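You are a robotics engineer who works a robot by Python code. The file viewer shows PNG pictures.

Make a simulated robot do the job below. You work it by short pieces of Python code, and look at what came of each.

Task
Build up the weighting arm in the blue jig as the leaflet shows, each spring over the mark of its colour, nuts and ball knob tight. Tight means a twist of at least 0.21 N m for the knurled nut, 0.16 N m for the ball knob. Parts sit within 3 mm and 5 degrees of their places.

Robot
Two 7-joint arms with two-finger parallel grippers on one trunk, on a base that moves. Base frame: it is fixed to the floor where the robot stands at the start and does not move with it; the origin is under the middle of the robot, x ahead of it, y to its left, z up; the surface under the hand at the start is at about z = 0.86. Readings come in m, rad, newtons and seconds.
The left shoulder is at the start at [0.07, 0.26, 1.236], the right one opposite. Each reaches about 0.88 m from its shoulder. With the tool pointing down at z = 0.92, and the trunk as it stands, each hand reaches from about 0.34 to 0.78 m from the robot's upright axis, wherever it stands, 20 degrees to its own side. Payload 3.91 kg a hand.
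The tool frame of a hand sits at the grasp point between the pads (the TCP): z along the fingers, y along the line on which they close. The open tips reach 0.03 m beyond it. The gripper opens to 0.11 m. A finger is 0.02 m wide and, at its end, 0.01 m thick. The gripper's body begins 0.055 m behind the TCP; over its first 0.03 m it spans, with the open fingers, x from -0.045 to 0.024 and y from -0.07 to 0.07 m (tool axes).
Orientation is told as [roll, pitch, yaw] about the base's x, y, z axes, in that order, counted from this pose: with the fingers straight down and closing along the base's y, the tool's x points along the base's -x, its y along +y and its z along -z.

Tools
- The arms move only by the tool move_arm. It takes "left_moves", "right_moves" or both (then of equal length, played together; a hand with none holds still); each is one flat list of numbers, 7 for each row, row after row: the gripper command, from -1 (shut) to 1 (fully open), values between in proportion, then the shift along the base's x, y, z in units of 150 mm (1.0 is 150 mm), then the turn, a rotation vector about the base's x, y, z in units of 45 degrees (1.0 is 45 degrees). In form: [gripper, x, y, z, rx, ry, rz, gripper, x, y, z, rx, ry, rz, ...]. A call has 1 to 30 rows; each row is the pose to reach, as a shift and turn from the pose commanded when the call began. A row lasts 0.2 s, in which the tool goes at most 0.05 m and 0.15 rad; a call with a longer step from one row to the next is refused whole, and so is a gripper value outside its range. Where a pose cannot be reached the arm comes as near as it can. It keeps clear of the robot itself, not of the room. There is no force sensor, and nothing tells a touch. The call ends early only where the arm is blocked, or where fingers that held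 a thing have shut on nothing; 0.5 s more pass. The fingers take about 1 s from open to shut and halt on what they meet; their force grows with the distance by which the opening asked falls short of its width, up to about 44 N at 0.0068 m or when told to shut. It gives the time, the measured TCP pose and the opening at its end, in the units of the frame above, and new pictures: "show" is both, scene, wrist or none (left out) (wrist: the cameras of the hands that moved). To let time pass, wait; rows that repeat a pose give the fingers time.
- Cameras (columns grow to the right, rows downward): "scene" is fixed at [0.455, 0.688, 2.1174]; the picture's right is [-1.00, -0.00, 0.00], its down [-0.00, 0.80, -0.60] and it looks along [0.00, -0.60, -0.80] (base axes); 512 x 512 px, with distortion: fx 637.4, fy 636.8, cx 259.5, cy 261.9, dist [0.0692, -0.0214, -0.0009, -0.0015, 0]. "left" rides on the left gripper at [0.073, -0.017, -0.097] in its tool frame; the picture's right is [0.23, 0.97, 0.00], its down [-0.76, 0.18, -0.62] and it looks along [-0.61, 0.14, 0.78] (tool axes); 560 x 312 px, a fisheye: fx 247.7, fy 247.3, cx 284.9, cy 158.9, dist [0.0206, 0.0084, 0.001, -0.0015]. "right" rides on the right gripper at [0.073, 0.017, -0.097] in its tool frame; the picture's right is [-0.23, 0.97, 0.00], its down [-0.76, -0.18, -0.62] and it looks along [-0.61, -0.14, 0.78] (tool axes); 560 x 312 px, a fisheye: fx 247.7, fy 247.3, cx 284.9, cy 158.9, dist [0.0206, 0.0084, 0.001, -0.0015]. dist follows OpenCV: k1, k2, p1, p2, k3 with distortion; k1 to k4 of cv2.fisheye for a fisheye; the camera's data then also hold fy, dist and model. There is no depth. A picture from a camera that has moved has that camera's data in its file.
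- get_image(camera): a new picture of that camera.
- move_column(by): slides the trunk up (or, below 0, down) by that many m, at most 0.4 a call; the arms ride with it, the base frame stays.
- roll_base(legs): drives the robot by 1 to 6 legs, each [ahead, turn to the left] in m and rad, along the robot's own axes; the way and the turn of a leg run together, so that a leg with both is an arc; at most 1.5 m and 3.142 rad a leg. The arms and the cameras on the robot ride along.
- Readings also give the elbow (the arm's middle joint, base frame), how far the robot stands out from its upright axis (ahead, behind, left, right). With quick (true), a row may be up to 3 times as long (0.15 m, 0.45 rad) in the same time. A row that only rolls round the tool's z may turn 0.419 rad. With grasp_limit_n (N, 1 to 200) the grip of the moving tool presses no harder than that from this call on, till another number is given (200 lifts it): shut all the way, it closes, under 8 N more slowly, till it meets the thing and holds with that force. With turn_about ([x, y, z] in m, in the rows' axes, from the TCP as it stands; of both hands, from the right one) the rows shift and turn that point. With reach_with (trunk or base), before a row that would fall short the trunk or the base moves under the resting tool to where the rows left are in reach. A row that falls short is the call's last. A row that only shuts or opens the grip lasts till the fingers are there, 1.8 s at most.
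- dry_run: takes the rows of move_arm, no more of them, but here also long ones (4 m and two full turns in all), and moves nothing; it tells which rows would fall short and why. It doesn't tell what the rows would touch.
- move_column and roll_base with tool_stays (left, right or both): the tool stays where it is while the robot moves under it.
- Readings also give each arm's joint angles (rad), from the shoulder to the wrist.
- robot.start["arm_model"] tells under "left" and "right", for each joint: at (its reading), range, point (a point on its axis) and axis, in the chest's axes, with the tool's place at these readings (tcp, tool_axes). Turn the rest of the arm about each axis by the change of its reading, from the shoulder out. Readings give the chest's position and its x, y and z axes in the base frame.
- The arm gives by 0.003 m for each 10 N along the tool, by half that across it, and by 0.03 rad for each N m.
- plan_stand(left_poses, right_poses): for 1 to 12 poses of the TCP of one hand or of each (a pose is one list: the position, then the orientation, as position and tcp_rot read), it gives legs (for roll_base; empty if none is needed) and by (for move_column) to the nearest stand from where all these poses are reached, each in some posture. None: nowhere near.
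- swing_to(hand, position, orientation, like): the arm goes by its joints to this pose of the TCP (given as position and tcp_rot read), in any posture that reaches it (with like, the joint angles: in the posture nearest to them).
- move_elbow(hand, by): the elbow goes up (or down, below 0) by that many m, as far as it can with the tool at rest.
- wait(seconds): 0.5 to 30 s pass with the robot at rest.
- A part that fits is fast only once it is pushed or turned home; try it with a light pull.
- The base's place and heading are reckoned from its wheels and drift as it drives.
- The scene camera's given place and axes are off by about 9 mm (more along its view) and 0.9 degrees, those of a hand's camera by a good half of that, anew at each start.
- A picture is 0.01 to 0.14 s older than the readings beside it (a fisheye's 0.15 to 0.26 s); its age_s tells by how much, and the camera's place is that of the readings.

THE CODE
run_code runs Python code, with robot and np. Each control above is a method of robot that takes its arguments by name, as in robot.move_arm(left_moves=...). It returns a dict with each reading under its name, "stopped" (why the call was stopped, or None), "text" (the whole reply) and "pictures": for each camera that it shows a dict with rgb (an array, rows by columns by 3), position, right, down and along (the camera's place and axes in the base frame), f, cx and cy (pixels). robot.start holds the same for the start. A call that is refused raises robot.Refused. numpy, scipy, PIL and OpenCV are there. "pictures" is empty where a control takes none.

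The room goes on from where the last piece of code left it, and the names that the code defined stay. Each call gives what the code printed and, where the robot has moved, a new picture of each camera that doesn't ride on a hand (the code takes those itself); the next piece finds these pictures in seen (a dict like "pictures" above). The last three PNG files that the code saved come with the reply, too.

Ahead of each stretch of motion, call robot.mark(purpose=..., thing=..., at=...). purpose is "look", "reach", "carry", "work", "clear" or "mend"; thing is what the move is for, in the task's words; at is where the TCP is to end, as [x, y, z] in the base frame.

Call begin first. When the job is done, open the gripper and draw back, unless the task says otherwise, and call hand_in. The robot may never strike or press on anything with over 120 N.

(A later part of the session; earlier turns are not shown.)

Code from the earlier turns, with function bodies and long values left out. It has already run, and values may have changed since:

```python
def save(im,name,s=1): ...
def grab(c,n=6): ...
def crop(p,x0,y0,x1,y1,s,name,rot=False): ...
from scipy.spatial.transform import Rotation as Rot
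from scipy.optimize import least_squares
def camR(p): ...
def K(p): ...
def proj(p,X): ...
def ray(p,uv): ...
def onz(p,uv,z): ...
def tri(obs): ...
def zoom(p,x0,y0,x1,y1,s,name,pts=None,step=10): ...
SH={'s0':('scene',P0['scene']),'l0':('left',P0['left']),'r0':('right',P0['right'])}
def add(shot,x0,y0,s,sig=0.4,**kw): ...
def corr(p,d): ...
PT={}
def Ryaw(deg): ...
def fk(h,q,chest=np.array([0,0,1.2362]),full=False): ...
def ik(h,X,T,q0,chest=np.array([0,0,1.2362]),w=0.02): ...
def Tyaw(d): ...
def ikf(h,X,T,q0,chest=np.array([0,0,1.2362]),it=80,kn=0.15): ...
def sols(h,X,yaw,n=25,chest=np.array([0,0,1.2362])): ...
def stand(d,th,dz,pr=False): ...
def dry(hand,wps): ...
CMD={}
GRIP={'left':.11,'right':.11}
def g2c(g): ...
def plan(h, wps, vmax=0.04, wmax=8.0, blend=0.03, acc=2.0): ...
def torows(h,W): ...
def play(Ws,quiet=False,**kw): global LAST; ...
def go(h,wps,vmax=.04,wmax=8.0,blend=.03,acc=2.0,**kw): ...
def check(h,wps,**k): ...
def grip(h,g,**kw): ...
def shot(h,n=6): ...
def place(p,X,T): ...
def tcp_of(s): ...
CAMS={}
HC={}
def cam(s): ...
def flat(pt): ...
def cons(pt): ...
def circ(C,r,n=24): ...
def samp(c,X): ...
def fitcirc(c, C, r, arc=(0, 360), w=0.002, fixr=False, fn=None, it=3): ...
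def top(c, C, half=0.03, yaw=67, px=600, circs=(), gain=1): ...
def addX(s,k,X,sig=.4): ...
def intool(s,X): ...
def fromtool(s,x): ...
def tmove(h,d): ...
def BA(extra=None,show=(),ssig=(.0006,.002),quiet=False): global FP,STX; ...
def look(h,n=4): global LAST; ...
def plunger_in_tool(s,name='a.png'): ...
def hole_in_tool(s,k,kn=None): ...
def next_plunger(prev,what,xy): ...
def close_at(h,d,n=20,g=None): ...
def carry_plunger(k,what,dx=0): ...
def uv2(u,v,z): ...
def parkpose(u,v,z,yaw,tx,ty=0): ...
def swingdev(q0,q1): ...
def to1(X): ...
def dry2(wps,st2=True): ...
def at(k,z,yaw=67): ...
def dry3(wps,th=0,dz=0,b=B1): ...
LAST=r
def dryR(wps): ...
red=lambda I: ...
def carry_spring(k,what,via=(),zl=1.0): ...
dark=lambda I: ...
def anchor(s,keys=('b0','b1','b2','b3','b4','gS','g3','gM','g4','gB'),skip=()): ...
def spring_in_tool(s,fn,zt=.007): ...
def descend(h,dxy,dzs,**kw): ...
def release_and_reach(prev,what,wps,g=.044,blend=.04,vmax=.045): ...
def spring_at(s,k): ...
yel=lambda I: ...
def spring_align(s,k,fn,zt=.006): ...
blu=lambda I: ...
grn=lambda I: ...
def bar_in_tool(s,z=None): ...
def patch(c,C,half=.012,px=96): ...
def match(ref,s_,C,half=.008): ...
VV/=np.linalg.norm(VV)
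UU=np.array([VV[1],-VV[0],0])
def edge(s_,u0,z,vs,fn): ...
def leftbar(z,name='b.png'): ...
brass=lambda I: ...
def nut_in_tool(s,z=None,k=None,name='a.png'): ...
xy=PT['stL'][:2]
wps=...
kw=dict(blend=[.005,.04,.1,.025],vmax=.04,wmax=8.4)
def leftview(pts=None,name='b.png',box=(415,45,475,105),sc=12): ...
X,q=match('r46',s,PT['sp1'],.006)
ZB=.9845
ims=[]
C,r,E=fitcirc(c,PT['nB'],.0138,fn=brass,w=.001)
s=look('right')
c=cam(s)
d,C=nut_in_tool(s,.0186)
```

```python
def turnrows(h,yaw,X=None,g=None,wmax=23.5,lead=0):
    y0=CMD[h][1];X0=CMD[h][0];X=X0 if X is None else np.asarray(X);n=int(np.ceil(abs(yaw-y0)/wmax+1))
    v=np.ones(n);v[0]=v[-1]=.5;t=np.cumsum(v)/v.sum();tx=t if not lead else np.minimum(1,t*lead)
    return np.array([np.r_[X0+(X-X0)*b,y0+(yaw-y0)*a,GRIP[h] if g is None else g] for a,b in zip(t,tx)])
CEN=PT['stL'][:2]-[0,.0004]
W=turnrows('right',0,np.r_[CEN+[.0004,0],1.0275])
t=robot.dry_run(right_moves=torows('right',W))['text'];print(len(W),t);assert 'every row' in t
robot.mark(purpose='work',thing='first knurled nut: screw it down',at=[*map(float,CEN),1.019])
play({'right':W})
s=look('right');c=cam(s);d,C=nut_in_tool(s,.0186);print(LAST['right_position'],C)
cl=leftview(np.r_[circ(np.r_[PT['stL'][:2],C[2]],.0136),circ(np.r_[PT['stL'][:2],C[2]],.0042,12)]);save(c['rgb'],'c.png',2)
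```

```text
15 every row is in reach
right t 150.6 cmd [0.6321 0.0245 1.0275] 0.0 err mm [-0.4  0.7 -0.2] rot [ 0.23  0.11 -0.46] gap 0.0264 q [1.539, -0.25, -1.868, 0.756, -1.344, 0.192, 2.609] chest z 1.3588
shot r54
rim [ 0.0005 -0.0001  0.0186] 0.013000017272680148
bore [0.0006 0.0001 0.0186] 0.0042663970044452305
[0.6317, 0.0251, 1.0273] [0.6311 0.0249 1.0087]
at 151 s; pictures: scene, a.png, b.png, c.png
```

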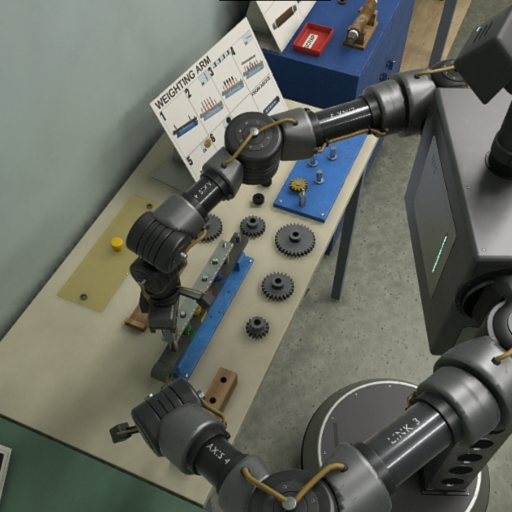

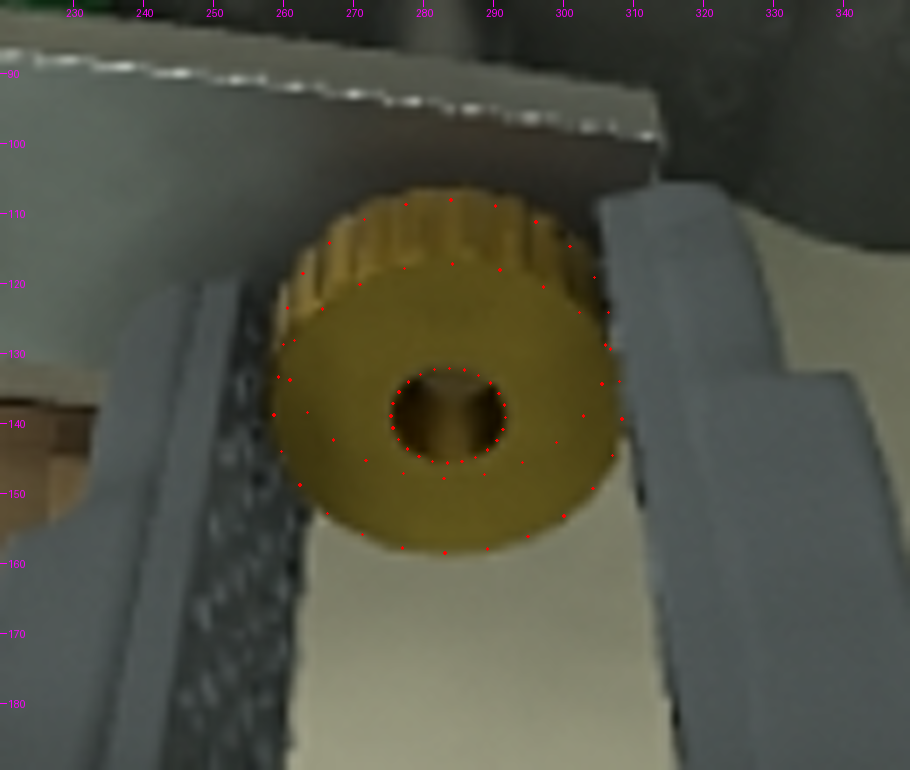

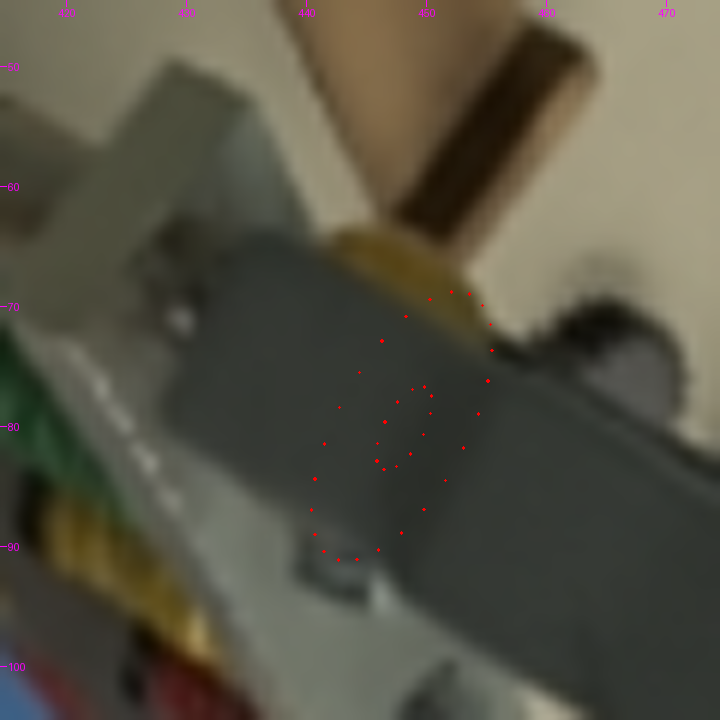

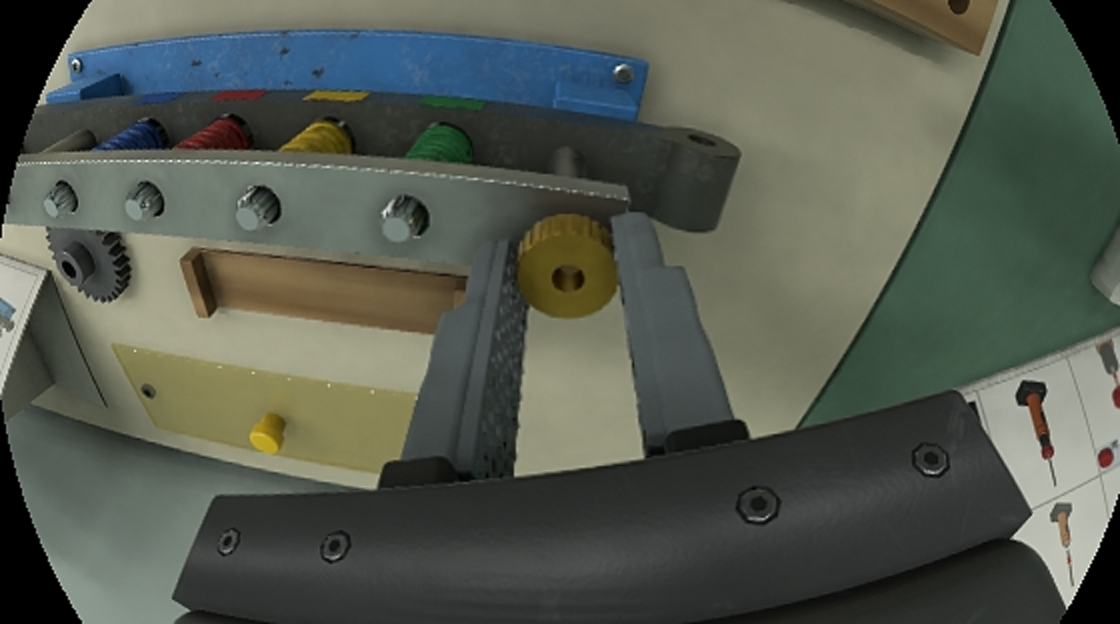

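```python
def rewind(yaw,X=None,g=.038):
    grip('right',g,quiet=True)
    play({'right':turnrows('right',yaw,X)})
def bore_view(s,C,name='a.png'):
    c=cam(s);yaw=CMD['right'][1]
    save(np.hstack([top(c,C,.018,yaw,500,gain=1.5),top(c,C,.006,yaw,500,circs=[circ(C-[0,0,dz],.0038,36) for dz in(.003,.006,.009)],gain=2.2)]),name)
bore_view(s,C,'b.png')
rewind(322,np.r_[CEN,1.0275])
s=look('right');c=cam(s);d,C=nut_in_tool(s,.0186);bore_view(s,C,'c.png')
def localize(s,ref):
    # pose of shot s from matched patches of a reference shot with a similar view
    c=cam(s);obs=[]
    for C,half in REFP[ref]:
        X,q=match(ref,s,C,half)
        if q>.85: obs.append((C,proj(c,X)[0]))
    def f(x): return np.r_[((proj(corr(c,x),[o[0] for o in obs])-[o[1] for o in obs])/.2).ravel(),x[:3]/.002,x[3:]/.004]
    r=least_squares(f,np.zeros(6),x_scale=.001,loss='soft_l1');CAMS[s]=corr(c,r.x);print('localized',len(obs),round(r.cost,1),'tcp',fromtool(s,[0,0,0]))
REFP={'r52':[(PT['jL'],.008),(PT['gS'],.012),(PT['g3'],.012),(PT['sp1'],.008),(np.r_[PT['hY'][:2],.99],.009),(np.r_[PT['hR'][:2],.99],.009),(onz(cam('r52'),(331,29),.92),.012),(onz(cam('r52'),(362,60),.93),.01),(onz(cam('r52'),(483,188),.86),.012)]}
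def nut_height(s,k):
    c=cam(s);C,r,E=fitcirc(c,fromtool(s,[0,0,.0186]),.0042,fn=dark,w=.003);v=ray(c,proj(c,C))[0];t=((PT[k]-c['position'])[:2]@v[:2])/(v[:2]@v[:2]);X=c['position']+t*v
    print('nut top z',round(X[2],4),'lateral miss',np.round((X-PT[k])[:2]*1000,2),'in tool',intool(s,X));return X
localize(s,'r52');nut_height(s,'stL');localize('r53','r52');nut_height('r53','stL')
```

```text
right t 155.3 cmd [0.6317 0.0245 1.0275] 322.0 err mm [1.2 0.2 0.8] rot [ -0.06   0.34 -37.64] gap 0.0384 q [1.71, -0.284, -2.3, 0.97, -0.965, 0.527, -2.686] chest z 1.3546
shot r55
rim [0.0032 0.0009 0.0186] 0.013000004808205729
bore [0.0032 0.001  0.0186] 0.004161688350448069
localized 9 1.9 tcp [0.6328 0.0238 1.0275]
nut top z 1.0059 lateral miss [0.26 0.21] in tool [0.0014 0.0005 0.0215]
localized 9 2.6 tcp [0.6322 0.0244 1.0319]
nut top z 1.0134 lateral miss [-0.03 -0.02] in tool [0.0006 0.0001 0.0185]
at 156 s; pictures: scene, b.png, a.png, c.png
```

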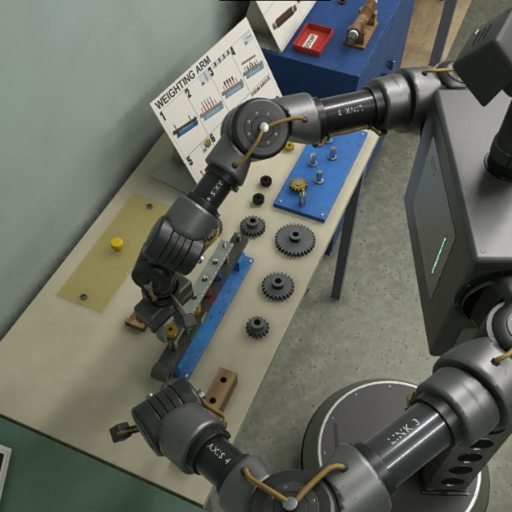

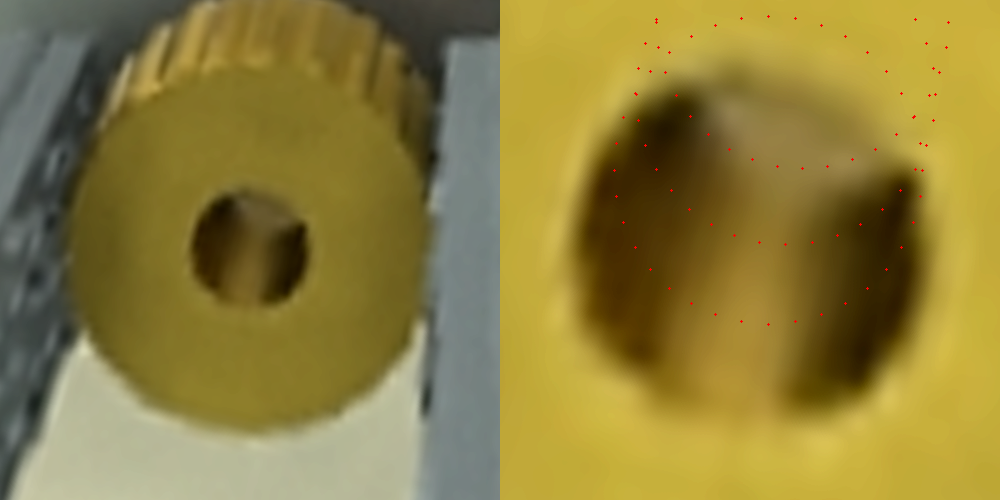

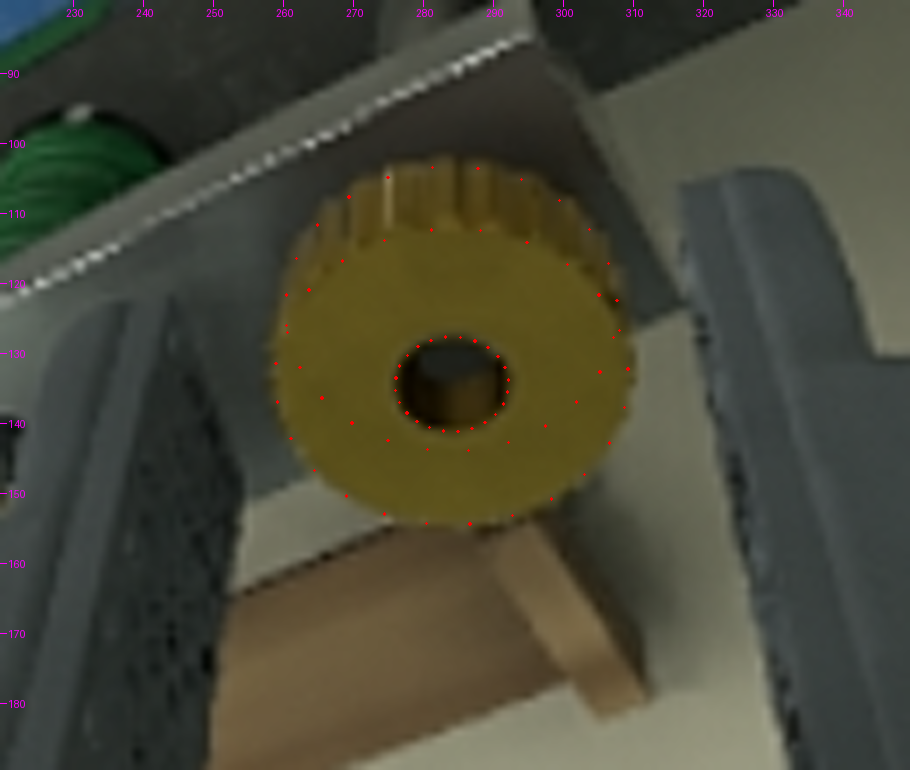

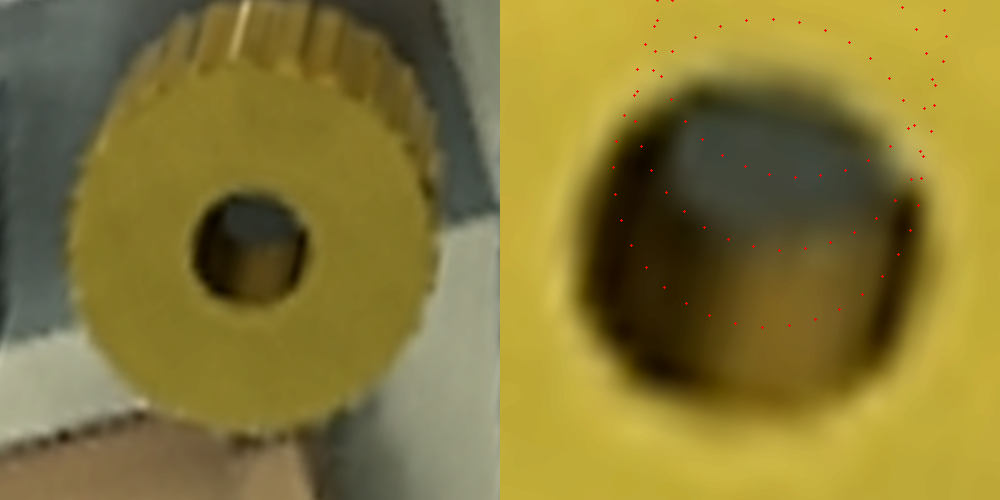

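```python
def stroke(X,zt=.0185,dz=.0018,yaw=-8,n=25,gain=.6):
    d=intool(S_[0],X)
    close_at('right',[d[0]*gain,d[1]*gain,d[2]-zt],n,g=GRIP['right']-.004)
    play({'right':turnrows('right',yaw,np.r_[CEN,CMD['right'][0][2]-dz])})
S_=['r55'];X=nut_height('r55','stL')
CEN=PT['stL'][:2]-[.0002,.0002]
stroke(X)
s=shot('right',3);d,C=nut_in_tool(s,.0186);bore_view(s,C,'b.png')
rewind(326)
s=look('right');S_[0]=s;localize(s,'r52');X=nut_height(s,'stL');bore_view(s,X,'c.png')
```

```text
nut top z 1.0059 lateral miss [0.26 0.21] in tool [0.0014 0.0005 0.0215]
right t 157.0 cmd [0.6313 0.0252 1.0245] 322.0 err mm [-0.1  0.3  0. ] rot [  0.17  -0.06 -38.1 ] gap 0.0272 q [1.707, -0.284, -2.299, 0.977, -0.962, 0.511, -2.674] chest z 1.3546
right t 160.6 cmd [0.6315 0.0247 1.0227] -8.0 err mm [1.2 1.1 0.6] rot [ 0.   -0.17 -8.14] gap 0.0272 q [1.524, -0.253, -1.822, 0.731, -1.374, 0.143, 2.716] chest z 1.3552
shot r56
rim [ 0.0002 -0.0001  0.0186] 0.01300001391441566
bore [ 0.0005 -0.      0.0186] 0.004290089750672951
right t 165.0 cmd [0.6315 0.0247 1.0227] 326.0 err mm [ 0.9 -0.1 -0.7] rot [ -0.06  -0.06 -33.63] gap 0.0378 q [1.714, -0.295, -2.347, 0.984, -0.911, 0.538, -2.714] chest z 1.3557
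shot r57
localized 8 3.7 tcp [0.6323 0.0247 1.0225]
nut top z 1.005 lateral miss [0.37 0.35] in tool [0.0004 0.0004 0.0175]
at 166 s; pictures: scene, a.png, b.png, c.png
```

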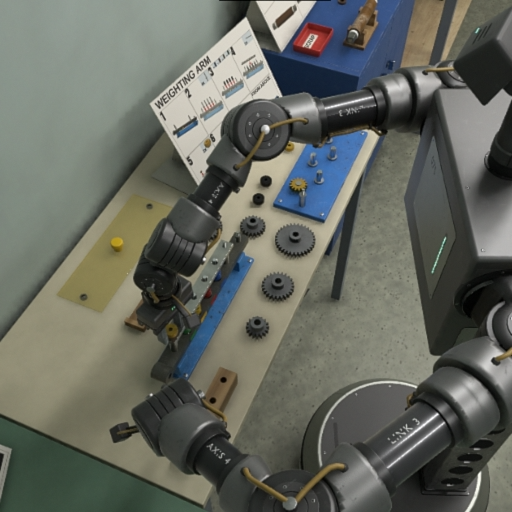

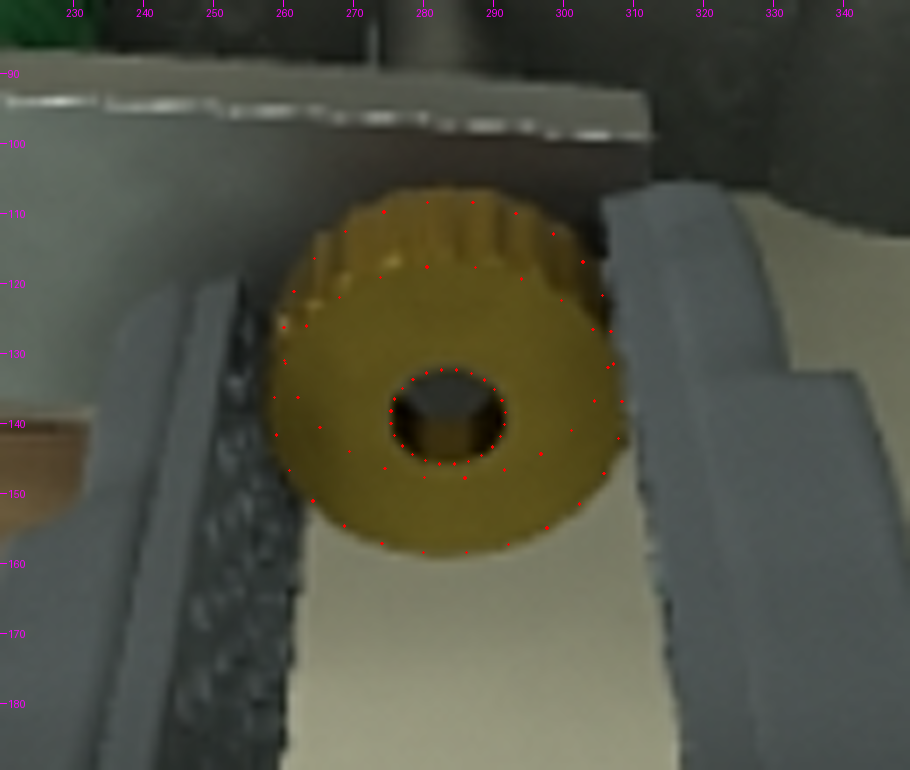

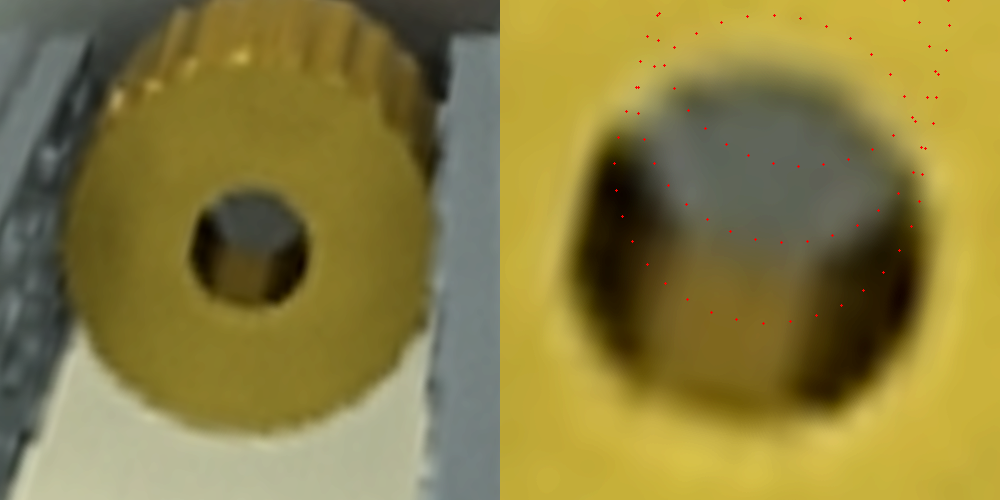

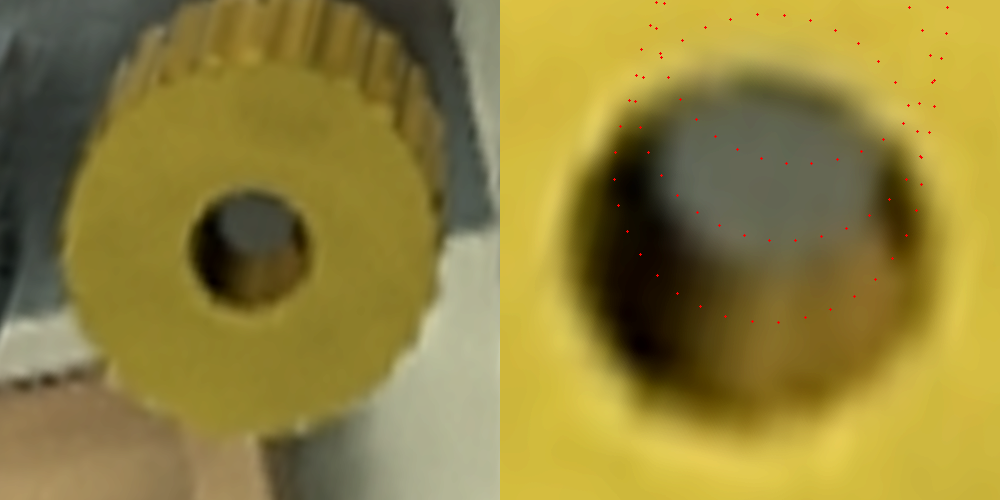

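```python
def stroke(X,zt=.0185,dz=.0013,yaw=-8,n=25,gain=.6):
    d=intool(S_[0],X);zc=X[2]+zt
    Xn=np.r_[tmove('right',[d[0]*gain,d[1]*gain,0])[:2],zc];y=CMD['right'][1]
    if np.linalg.norm(Xn-CMD['right'][0])>.0012: play({'right':np.array([np.r_[Xn,y,GRIP['right']-.004],np.r_[Xn,y,0]])},grasp_limit_n=n,quiet=True)
    else: grip('right',0,grasp_limit_n=n,quiet=True)
    W=turnrows('right',yaw,np.r_[CEN,CMD['right'][0][2]-dz])
    t=robot.dry_run(right_moves=torows('right',W))['text'];assert 'every row' in t,t
    play({'right':W})
ims=[]
def bore_im(s,C): return top(cam(s),C,.007,CMD['right'][1],350,circs=[circ(C-[0,0,dz],.0033,36) for dz in(.002,.004)],gain=2.)
for i in range(2):
    z0=X[2];stroke(X);rewind(326)
    s=look('right');S_[0]=s;localize(s,'r52');X=nut_height(s,'stL');ims.append(bore_im(s,X))
    if z0-X[2]<.0005: break
save(np.hstack(ims),'a.png');cl=leftview()
```

```text
right t 170.3 cmd [0.6315 0.0247 1.0214] -8.0 err mm [0.4 0.6 0.3] rot [ 0.06 -0.06 -8.25] gap 0.0266 q [1.536, -0.255, -1.876, 0.749, -1.339, 0.192, 2.744] chest z 1.3549
right t 174.8 cmd [0.6315 0.0247 1.0214] 326.0 err mm [-0.7 -0.1 -0.2] rot [  0.06  -0.34 -33.92] gap 0.0374 q [1.716, -0.293, -2.347, 0.997, -0.906, 0.531, -2.7] chest z 1.3556
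shot r58
localized 8 6.4 tcp [0.6318 0.0241 1.0214]
nut top z 1.004 lateral miss [0.39 0.38] in tool [0.0004 0.0011 0.0173]
right t 180.0 cmd [0.6315 0.0247 1.0212] -8.0 err mm [0.2 0.9 0.2] rot [ 0.06 -0.11 -8.14] gap 0.0263 q [1.525, -0.255, -1.852, 0.744, -1.351, 0.162, 2.733] chest z 1.3587
right t 184.5 cmd [0.6315 0.0247 1.0212] 326.0 err mm [-0.1 -0.3  1.5] rot [  0.11  -0.17 -33.92] gap 0.0372 q [1.705, -0.29, -2.321, 0.979, -0.937, 0.52, -2.731] chest z 1.3554
shot r59
localized 8 2.9 tcp [0.6319 0.0247 1.022 ]
nut top z 1.0027 lateral miss [0.32 0.3 ] in tool [0.0002 0.0004 0.0193]
at 185 s; pictures: scene, a.png, b.png
```

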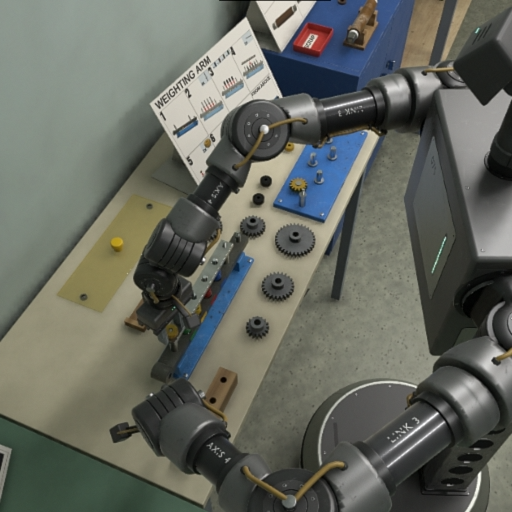

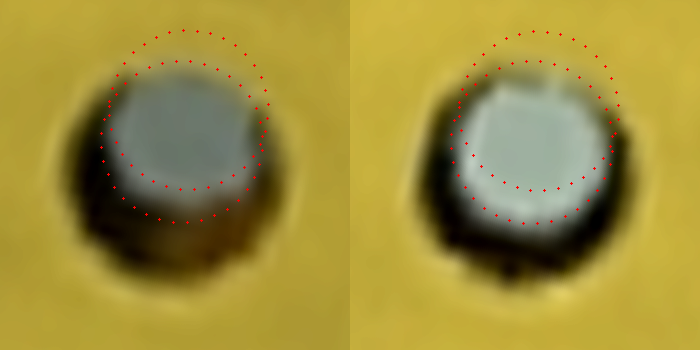

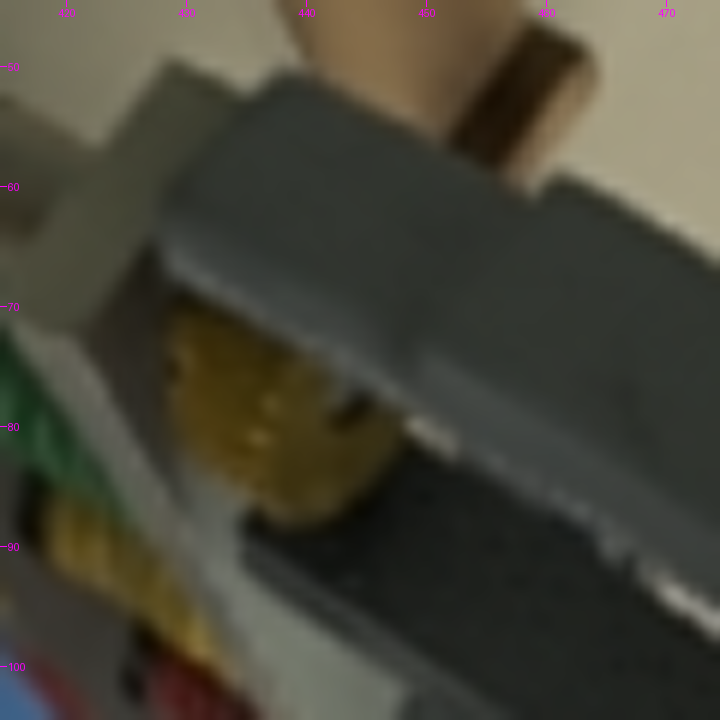

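```python
def knurl(s,z=.0186,R=.0137):
    c=cam(s);C,r,E=fitcirc(c,fromtool(s,[0,0,z]),.0042,fn=lambda I:I[...,0]-I[...,2],w=.002);x=intool(s,C)
    a=np.radians(np.linspace(-60,85,725));zz=np.linspace(-.003,.014,120)
    P_=np.stack([x[0]+R*np.cos(a)[None]+0*zz[:,None],x[1]+R*np.sin(a)[None]+0*zz[:,None],x[2]+zz[:,None]+0*a[None]],-1)
    h=dict(HC['right']);h['rgb']=c['rgb'];I=samp(h,P_);return np.clip(I*130/I[30:90,:,0].mean(),0,255).astype(np.uint8)
def stroke(X,zt=.0185,dz=.0013,yaw=-8,n=25,gain=.6,kn=knurl):
    d=intool(S_[0],X);zc=X[2]+zt
    Xn=np.r_[tmove('right',[d[0]*gain,d[1]*gain,0])[:2],zc];y=CMD['right'][1]
    if np.linalg.norm(Xn-CMD['right'][0])>.0012: play({'right':np.array([np.r_[Xn,y,GRIP['right']-.004],np.r_[Xn,y,0]])},grasp_limit_n=n,quiet=True)
    else: grip('right',0,grasp_limit_n=n,quiet=True)
    s0=shot('right',3)
    W=turnrows('right',yaw,np.r_[CEN,CMD['right'][0][2]-dz])
    t=robot.dry_run(right_moves=torows('right',W))['text'];assert 'every row' in t,t
    play({'right':W});s1=shot('right',3)
    if kn: save(np.vstack([kn(s0),kn(s1)]),'c.png',1.6)
    return s0,s1
s0,s1=stroke(X,n=30)
```

```text
shot r60
right t 189.5 cmd [0.6315 0.0247 1.0199] -8.0 err mm [-0.2 -0.4  0.7] rot [ 0.   -0.17 -8.25] gap 0.0265 q [1.518, -0.257, -1.827, 0.724, -1.368, 0.145, 2.714] chest z 1.3544
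shot r61
at 189 s; pictures: scene, c.png
```

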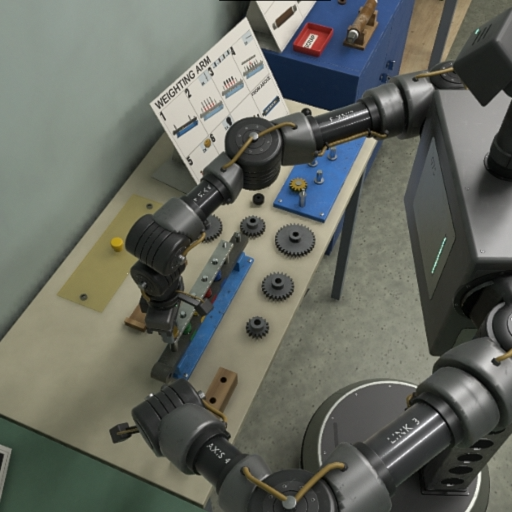

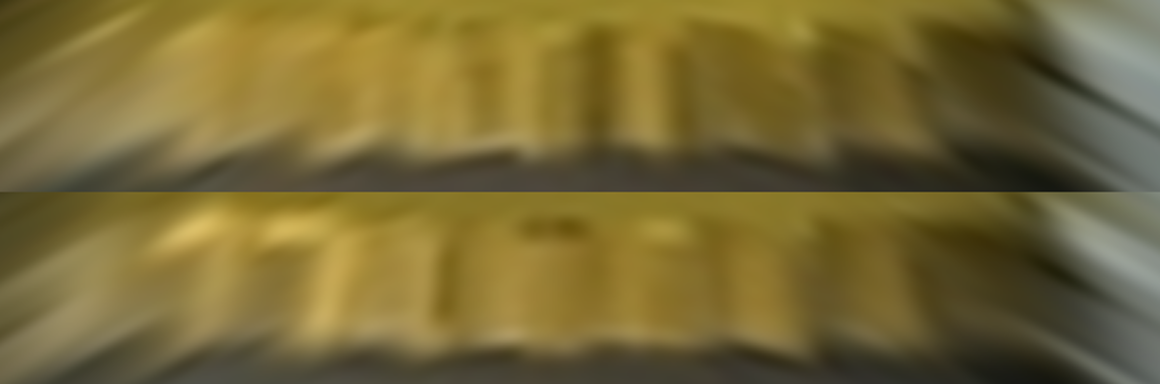

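```python
rewind(326)
s=look('right');S_[0]=s;localize(s,'r52');X=nut_height(s,'stL');save(bore_im(s,X),'a.png')
s0,s1=stroke(X,n=30,dz=.001)
```

```text
right t 194.0 cmd [0.6315 0.0247 1.0199] 326.0 err mm [-0.8  0.7  1.3] rot [ -0.11  -0.11 -33.8 ] gap 0.0374 q [1.716, -0.297, -2.349, 0.991, -0.906, 0.536, -2.705] chest z 1.3542
shot r62
localized 8 7.0 tcp [0.6312 0.0249 1.021 ]
nut top z 1.0016 lateral miss [0.27 0.26] in tool [-0.0005  0.0006  0.0194]
shot r63
right t 199.1 cmd [0.6315 0.0247 1.0189] -8.0 err mm [-0.1  2.   0.7] rot [ 0.06  0.17 -7.91] gap 0.0269 q [1.534, -0.26, -1.876, 0.738, -1.344, 0.195, 2.731] chest z 1.3529
shot r64
at 199 s; pictures: scene, a.png, c.png
```

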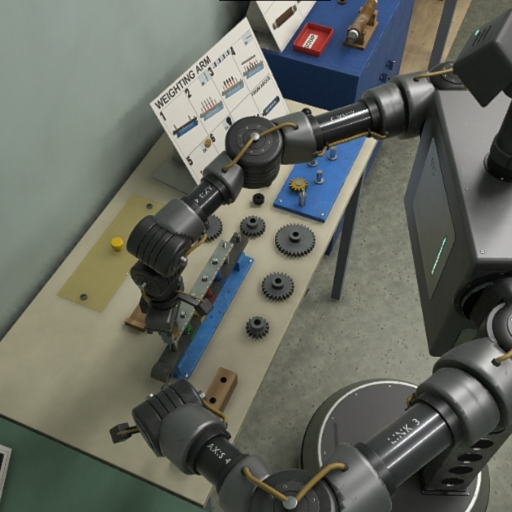

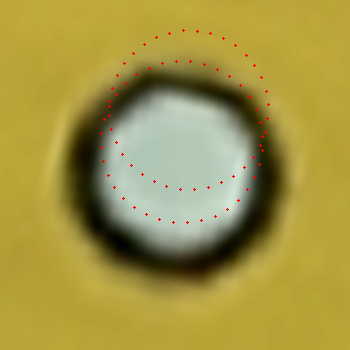

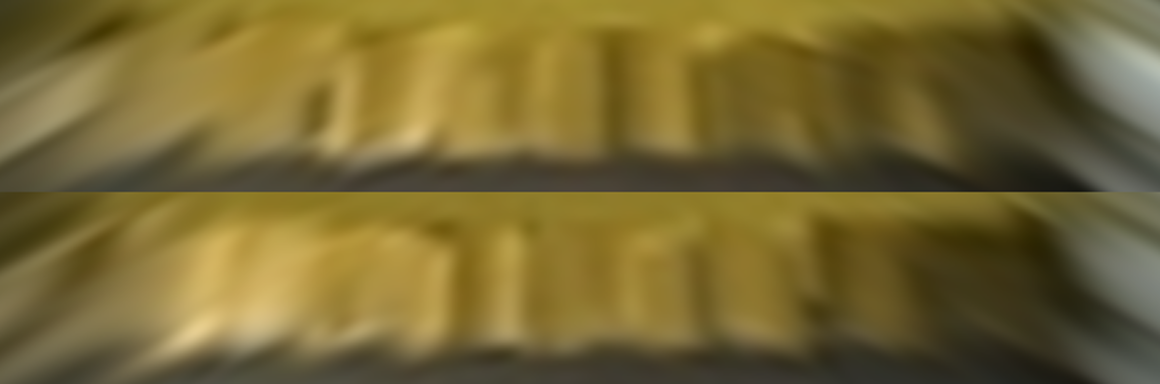

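```python
def relyaw(sa,sb,k):
    c=cam(sa);pts=[(PT[j],.008) for j in['jL','jR','sp1']]+[(np.r_[PT[j][:2],.99],.009) for j in['hG','hY','hR','hB']]+[(PT[j],.013) for j in['gr','gS','g3','gM','g4','gB']]+[(PT['yk2'],.018)]+[(PT[j]-.018*UU-[0,0,.008],.016) for j in['hG','hY','hR']]
    ok=[]
    for C,h in pts:
        u,v=proj(c,C)[0]
        if 25<u<535 and 14<v<(225 if u<200 else 190) and not(v>95 and 222-(v-95)*.2<u<345+(v-95)*.3): ok.append((C,h))
    REFP[sa]=ok;localize(sb,sa);return np.degrees(Rot.from_matrix(camR(cam(sb))@camR(cam(sa)).T).as_rotvec())
sa=look('right');ya=LAST['right_tcp_rot'][2];qa=LAST['right_joint angles']
X0=CMD['right'][0];y0=CMD['right'][1]
play({'right':np.array([np.r_[X0,y0-3,0],np.r_[X0,y0-7,0]])},grasp_limit_n=44)
sb=look('right');print(np.degrees([ya,LAST['right_tcp_rot'][2]]),relyaw(sa,sb,'stL'))
save(np.vstack([knurl(sa),knurl(sb)]),'c.png',1.6)
save(np.hstack([SH[s_][1]['rgb'][95:170,245:325] for s_ in(sa,sb)]),'a.png',8)
```

```text
shot r65
right t 200.4 cmd [0.6315 0.0247 1.0189] -15.0 err mm [-0.1  1.9  0.7] rot [  0.11   0.11 -14.32] gap 0.0265 q [1.525, -0.258, -1.845, 0.726, -1.36, 0.169, 2.826] chest z 1.3529
shot r66
localized 11 4.0 tcp [0.632  0.0254 1.0194]
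[ -8.0214 -14.6677] [ 0.1359  0.0171 -6.554 ]
at 201 s; pictures: scene, c.png, a.png
```

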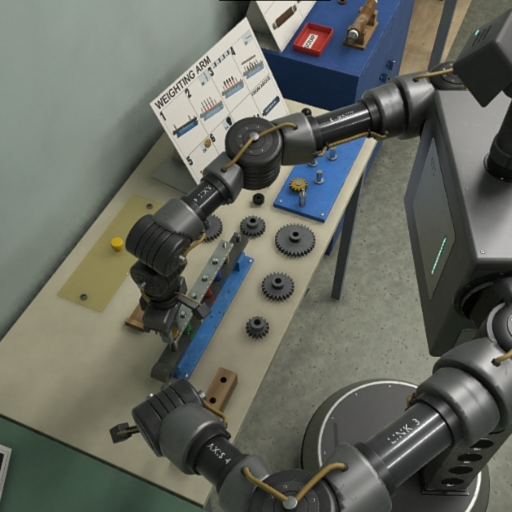

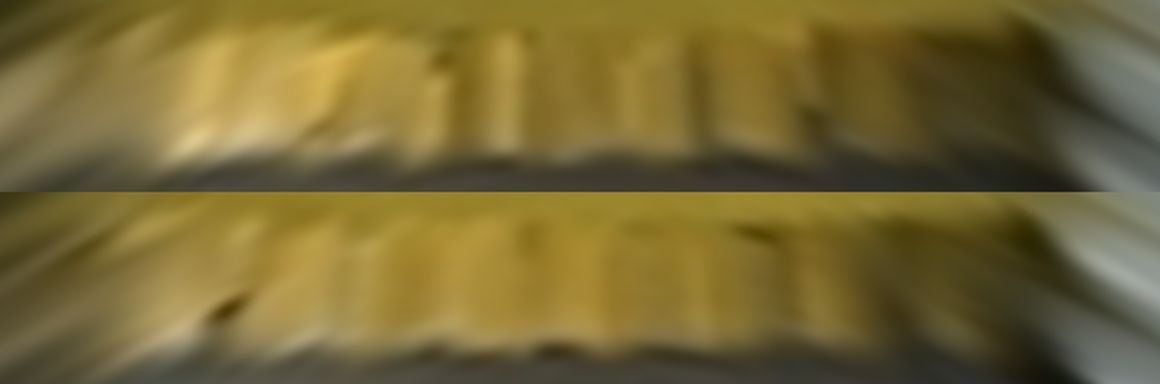

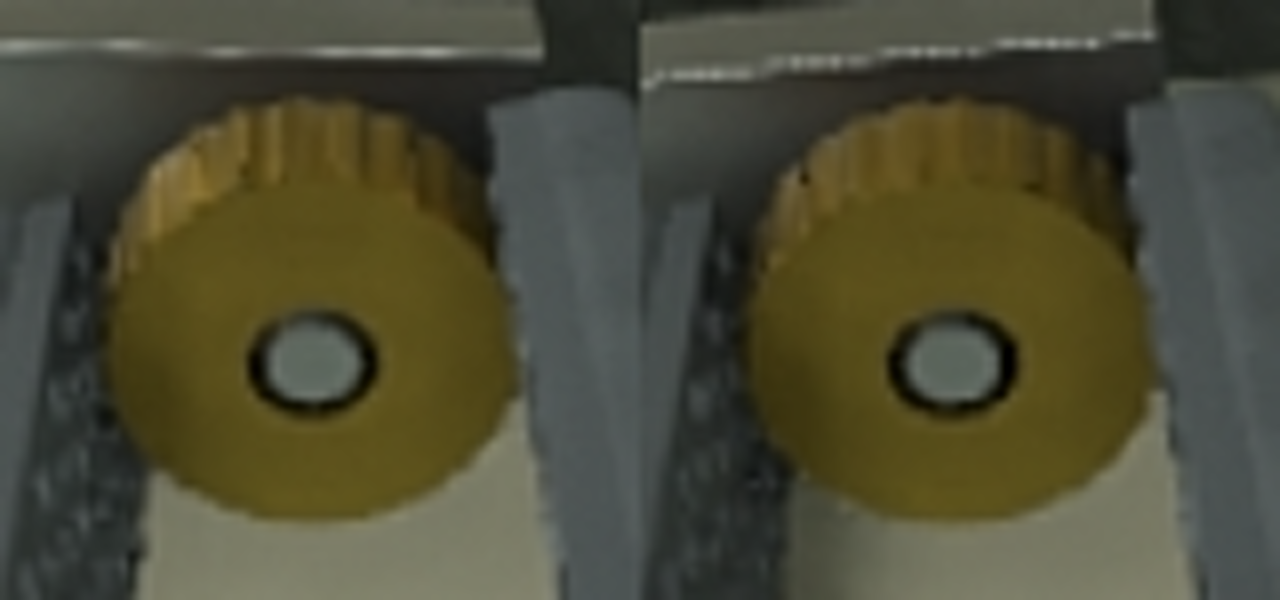

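```python
robot.mark(purpose='clear',thing='first knurled nut',at=[*map(float,CEN),1.07])
grip('right',.04)
sc=look('right');print('spring back',relyaw(sb,sc,'stL'));save(cam(sc)['rgb'],'b.png',2.5)
def nut_height(s,k):
    c=cam(s);C,r,E=fitcirc(c,fromtool(s,[0,0,.0186]),.0042,fn=lambda I:I[...,0]-I[...,2],w=.003);v=ray(c,proj(c,C))[0];t=((PT[k]-c['position'])[:2]@v[:2])/(v[:2]@v[:2]);X=c['position']+t*v
    print('nut top z',round(X[2],4),'lateral miss',np.round((X-PT[k])[:2]*1000,2),'in tool',intool(s,X));return X
nut_height(sc,'stL')
xy=PT['nA'][:2]+[.001,-.001];X=CMD['right'][0]
wps=[(np.r_[X[:2],1.085],5),(np.array([.47,-.33,1.08]),100),(np.r_[xy,1.0],175),(np.r_[xy,.895],200,.040)]
kw=dict(blend=[.03,.1,.045],vmax=.04,wmax=8.4)
assert check('right',wps,**kw)
robot.mark(purpose='reach',thing='second knurled nut',at=[*map(float,xy),0.894])
go('right',wps,**kw)
s=look('right');c=cam(s);d,C=nut_in_tool(s,k='nA');save(c['rgb'],'c.png',2)
```

```text
right t 201.7 cmd [0.6315 0.0247 1.0189] -15.0 err mm [ 0.3  0.2 -0.4] rot [  0.06   0.4  -15.3 ] gap 0.0396 q [1.524, -0.257, -1.841, 0.723, -1.361, 0.168, 2.838] chest z 1.3529
shot r67
localized 12 4.8 tcp [0.6322 0.0242 1.0192]
spring back [ 0.0549  0.0092 -0.7157]
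nut top z 1.0009 lateral miss [0.21 0.41] in tool [0.0005 0.0009 0.0183]
28 every row is in reach
right t 208.2 cmd [ 0.3774 -0.6537  0.895 ] 200.0 err mm [-0.7  0.3  0.2] rot [  -0.23    0.06 -160.03] gap 0.0396 q [1.372, 1.372, -2.126, 1.45, -0.822, 0.047, -1.817] chest z 1.3544
shot r68
rim [-0.0012 -0.0016  0.0199] 0.01300001101432212
bore [-0.0003 -0.0015  0.0199] 0.004208923206119631
at 209 s; pictures: scene, b.png, a.png, c.png
```

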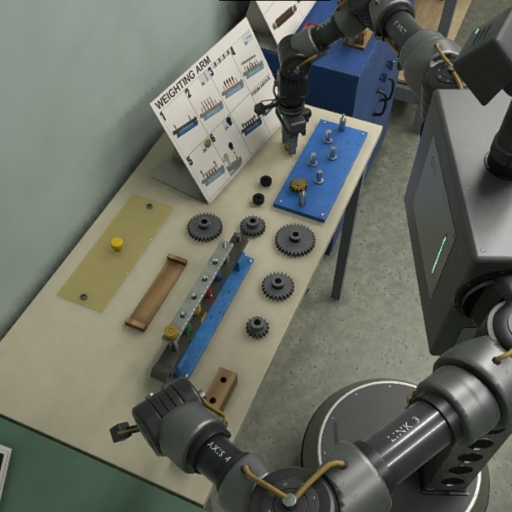

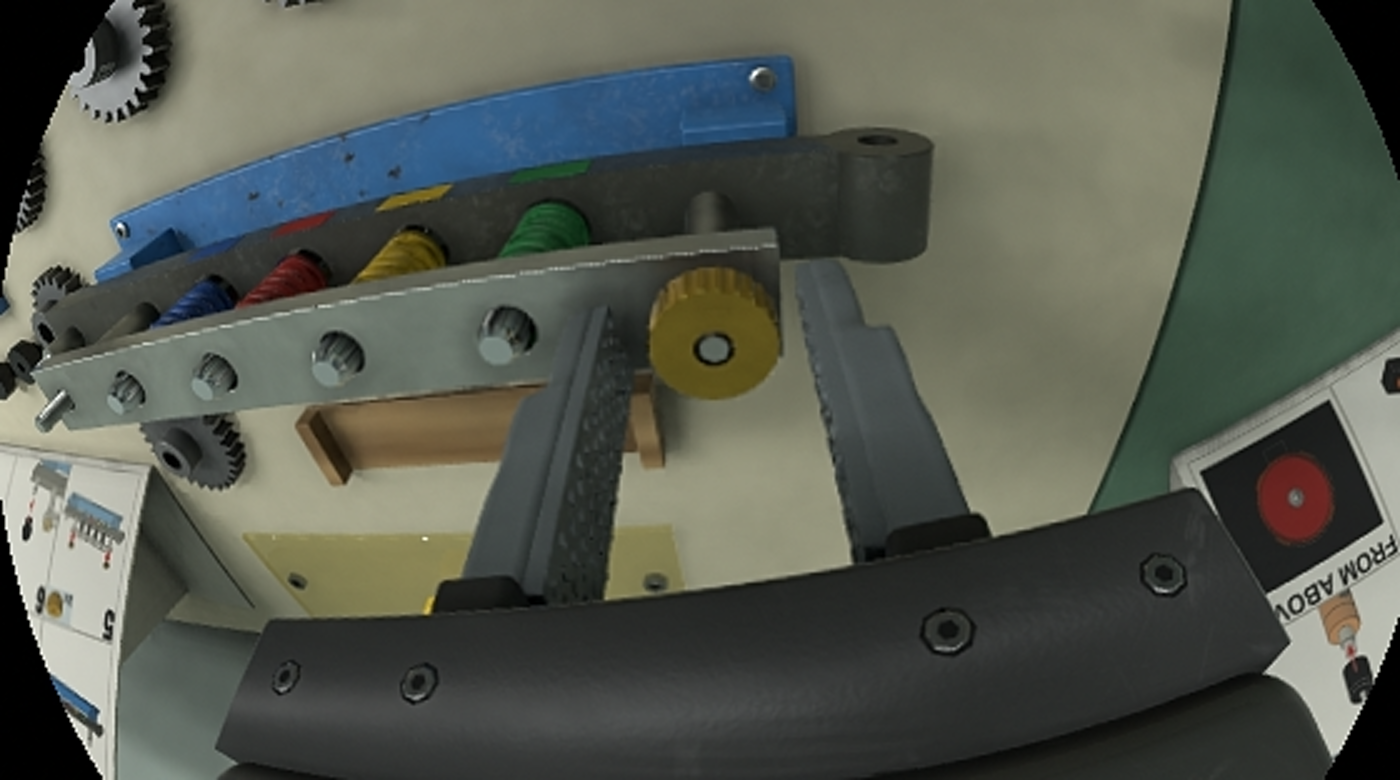

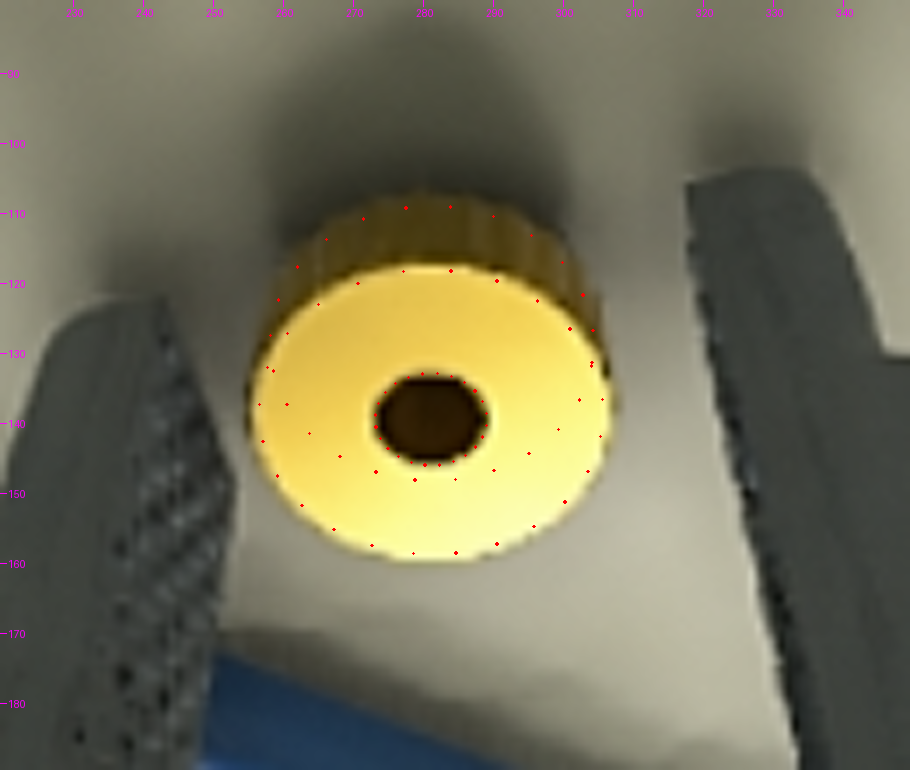

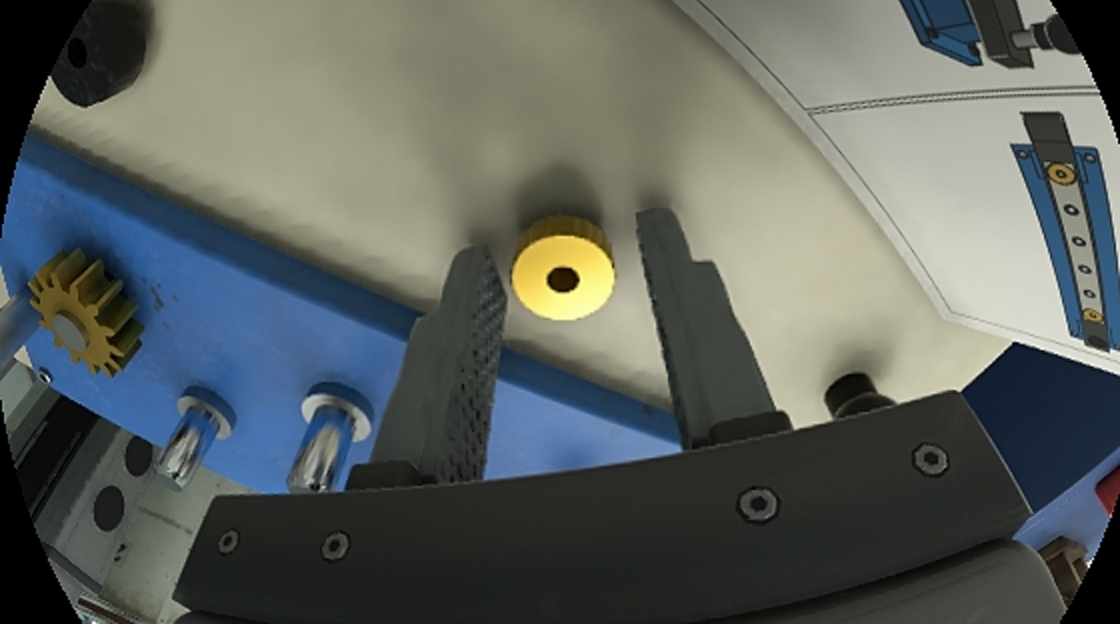

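```python
close_at('right',[0,-.0014,.001],30)
xy=PT['stR'][:2];X=CMD['right'][0]
wps=[(np.r_[X[:2],.93],201),(np.r_[X[:2],1.02],215),(np.r_[xy,1.085],322),(np.r_[xy,1.040],330)]
kw=dict(blend=[.005,.04,.025],vmax=.04,wmax=8.4)
assert check('right',wps,**kw)
robot.mark(purpose='carry',thing='second knurled nut to the stud at the knob end',at=[*map(float,xy),1.024])
go('right',wps,**kw)
s=look('right');sR0=s;c=cam(s);d,C=nut_in_tool(s,.0188)
anchor(s,('gS','g3','gM','g4','w1','w2'))
X,q=match('r46',s,PT['sp1'],.006);print(X-PT['sp1'],q)
if q>.85: addX(s,'sp1',X,.3)
BA(cons,['stL','stR','stK'],quiet=True);c=cam(s)
print('stud',intool(s,PT['stR']))
zoom(c,150,0,400,190,6,'c.png',proj(c,np.r_[[PT[k] for k in['jR','sp1','stK']],circ(np.r_[xy,.9845],.0045),circ(np.r_[PT['hB'][:2],.993],.004),circ(np.r_[xy,.9257],.008)]))
```

```text
right t 209.5 cmd [ 0.3769 -0.6524  0.894 ] 200.0 err mm [-1.2 -1.   1.6] rot [  -0.23    0.17 -160.03] gap 0.0266 q [1.372, 1.374, -2.126, 1.456, -0.82, 0.044, -1.813] chest z 1.3544
19 every row is in reach
right t 213.8 cmd [ 0.5347 -0.2055  1.04  ] 330.0 err mm [-0.  -2.7  1.5] rot [  0.     0.06 -30.31] gap 0.0264 q [1.714, 0.469, -1.995, 1.866, -1.19, 0.021, -2.813] chest z 1.3563
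shot r69
rim [-0.0001 -0.0002  0.0188] 0.013000011346606652
bore [ 0.0003 -0.      0.0188] 0.004268321476782375
gM [-0.3  1.9] r7.9 True
[0. 0. 0.] 0.31751025
cost 65.7 536 FP [-0.0003  0.0008 -0.0002] stand [-0.0002  0.0016  0.003   0.0006 -0.0004 -0.0029]
left [ 0.0014  0.0023  0.0017  0.0065  0.0005 -0.0004] [0.0003 0.0005 0.0008 0.0016 0.0016 0.0014]
right [-0.0003 -0.0039  0.008  -0.0042  0.0065  0.0067] [0.0002 0.0005 0.0007 0.0015 0.0012 0.001 ]
r52 [-0.   0.2  0.3  0.1  0.7  0.5] 
r69 [ 0.1 -0.4  0.3 -2.   0.   0.4] 
stL [0.6318 0.0249 0.9996] [0.4 0.3 0.9]
stR [ 0.5348 -0.2054  0.9996] [0.3 0.3 0.9]
stK [ 0.5077 -0.2696  0.9562] [1.3 0.6 1.1]
stud [0.0007 0.001  0.0407]
at 214 s; pictures: scene, a.png, c.png
```

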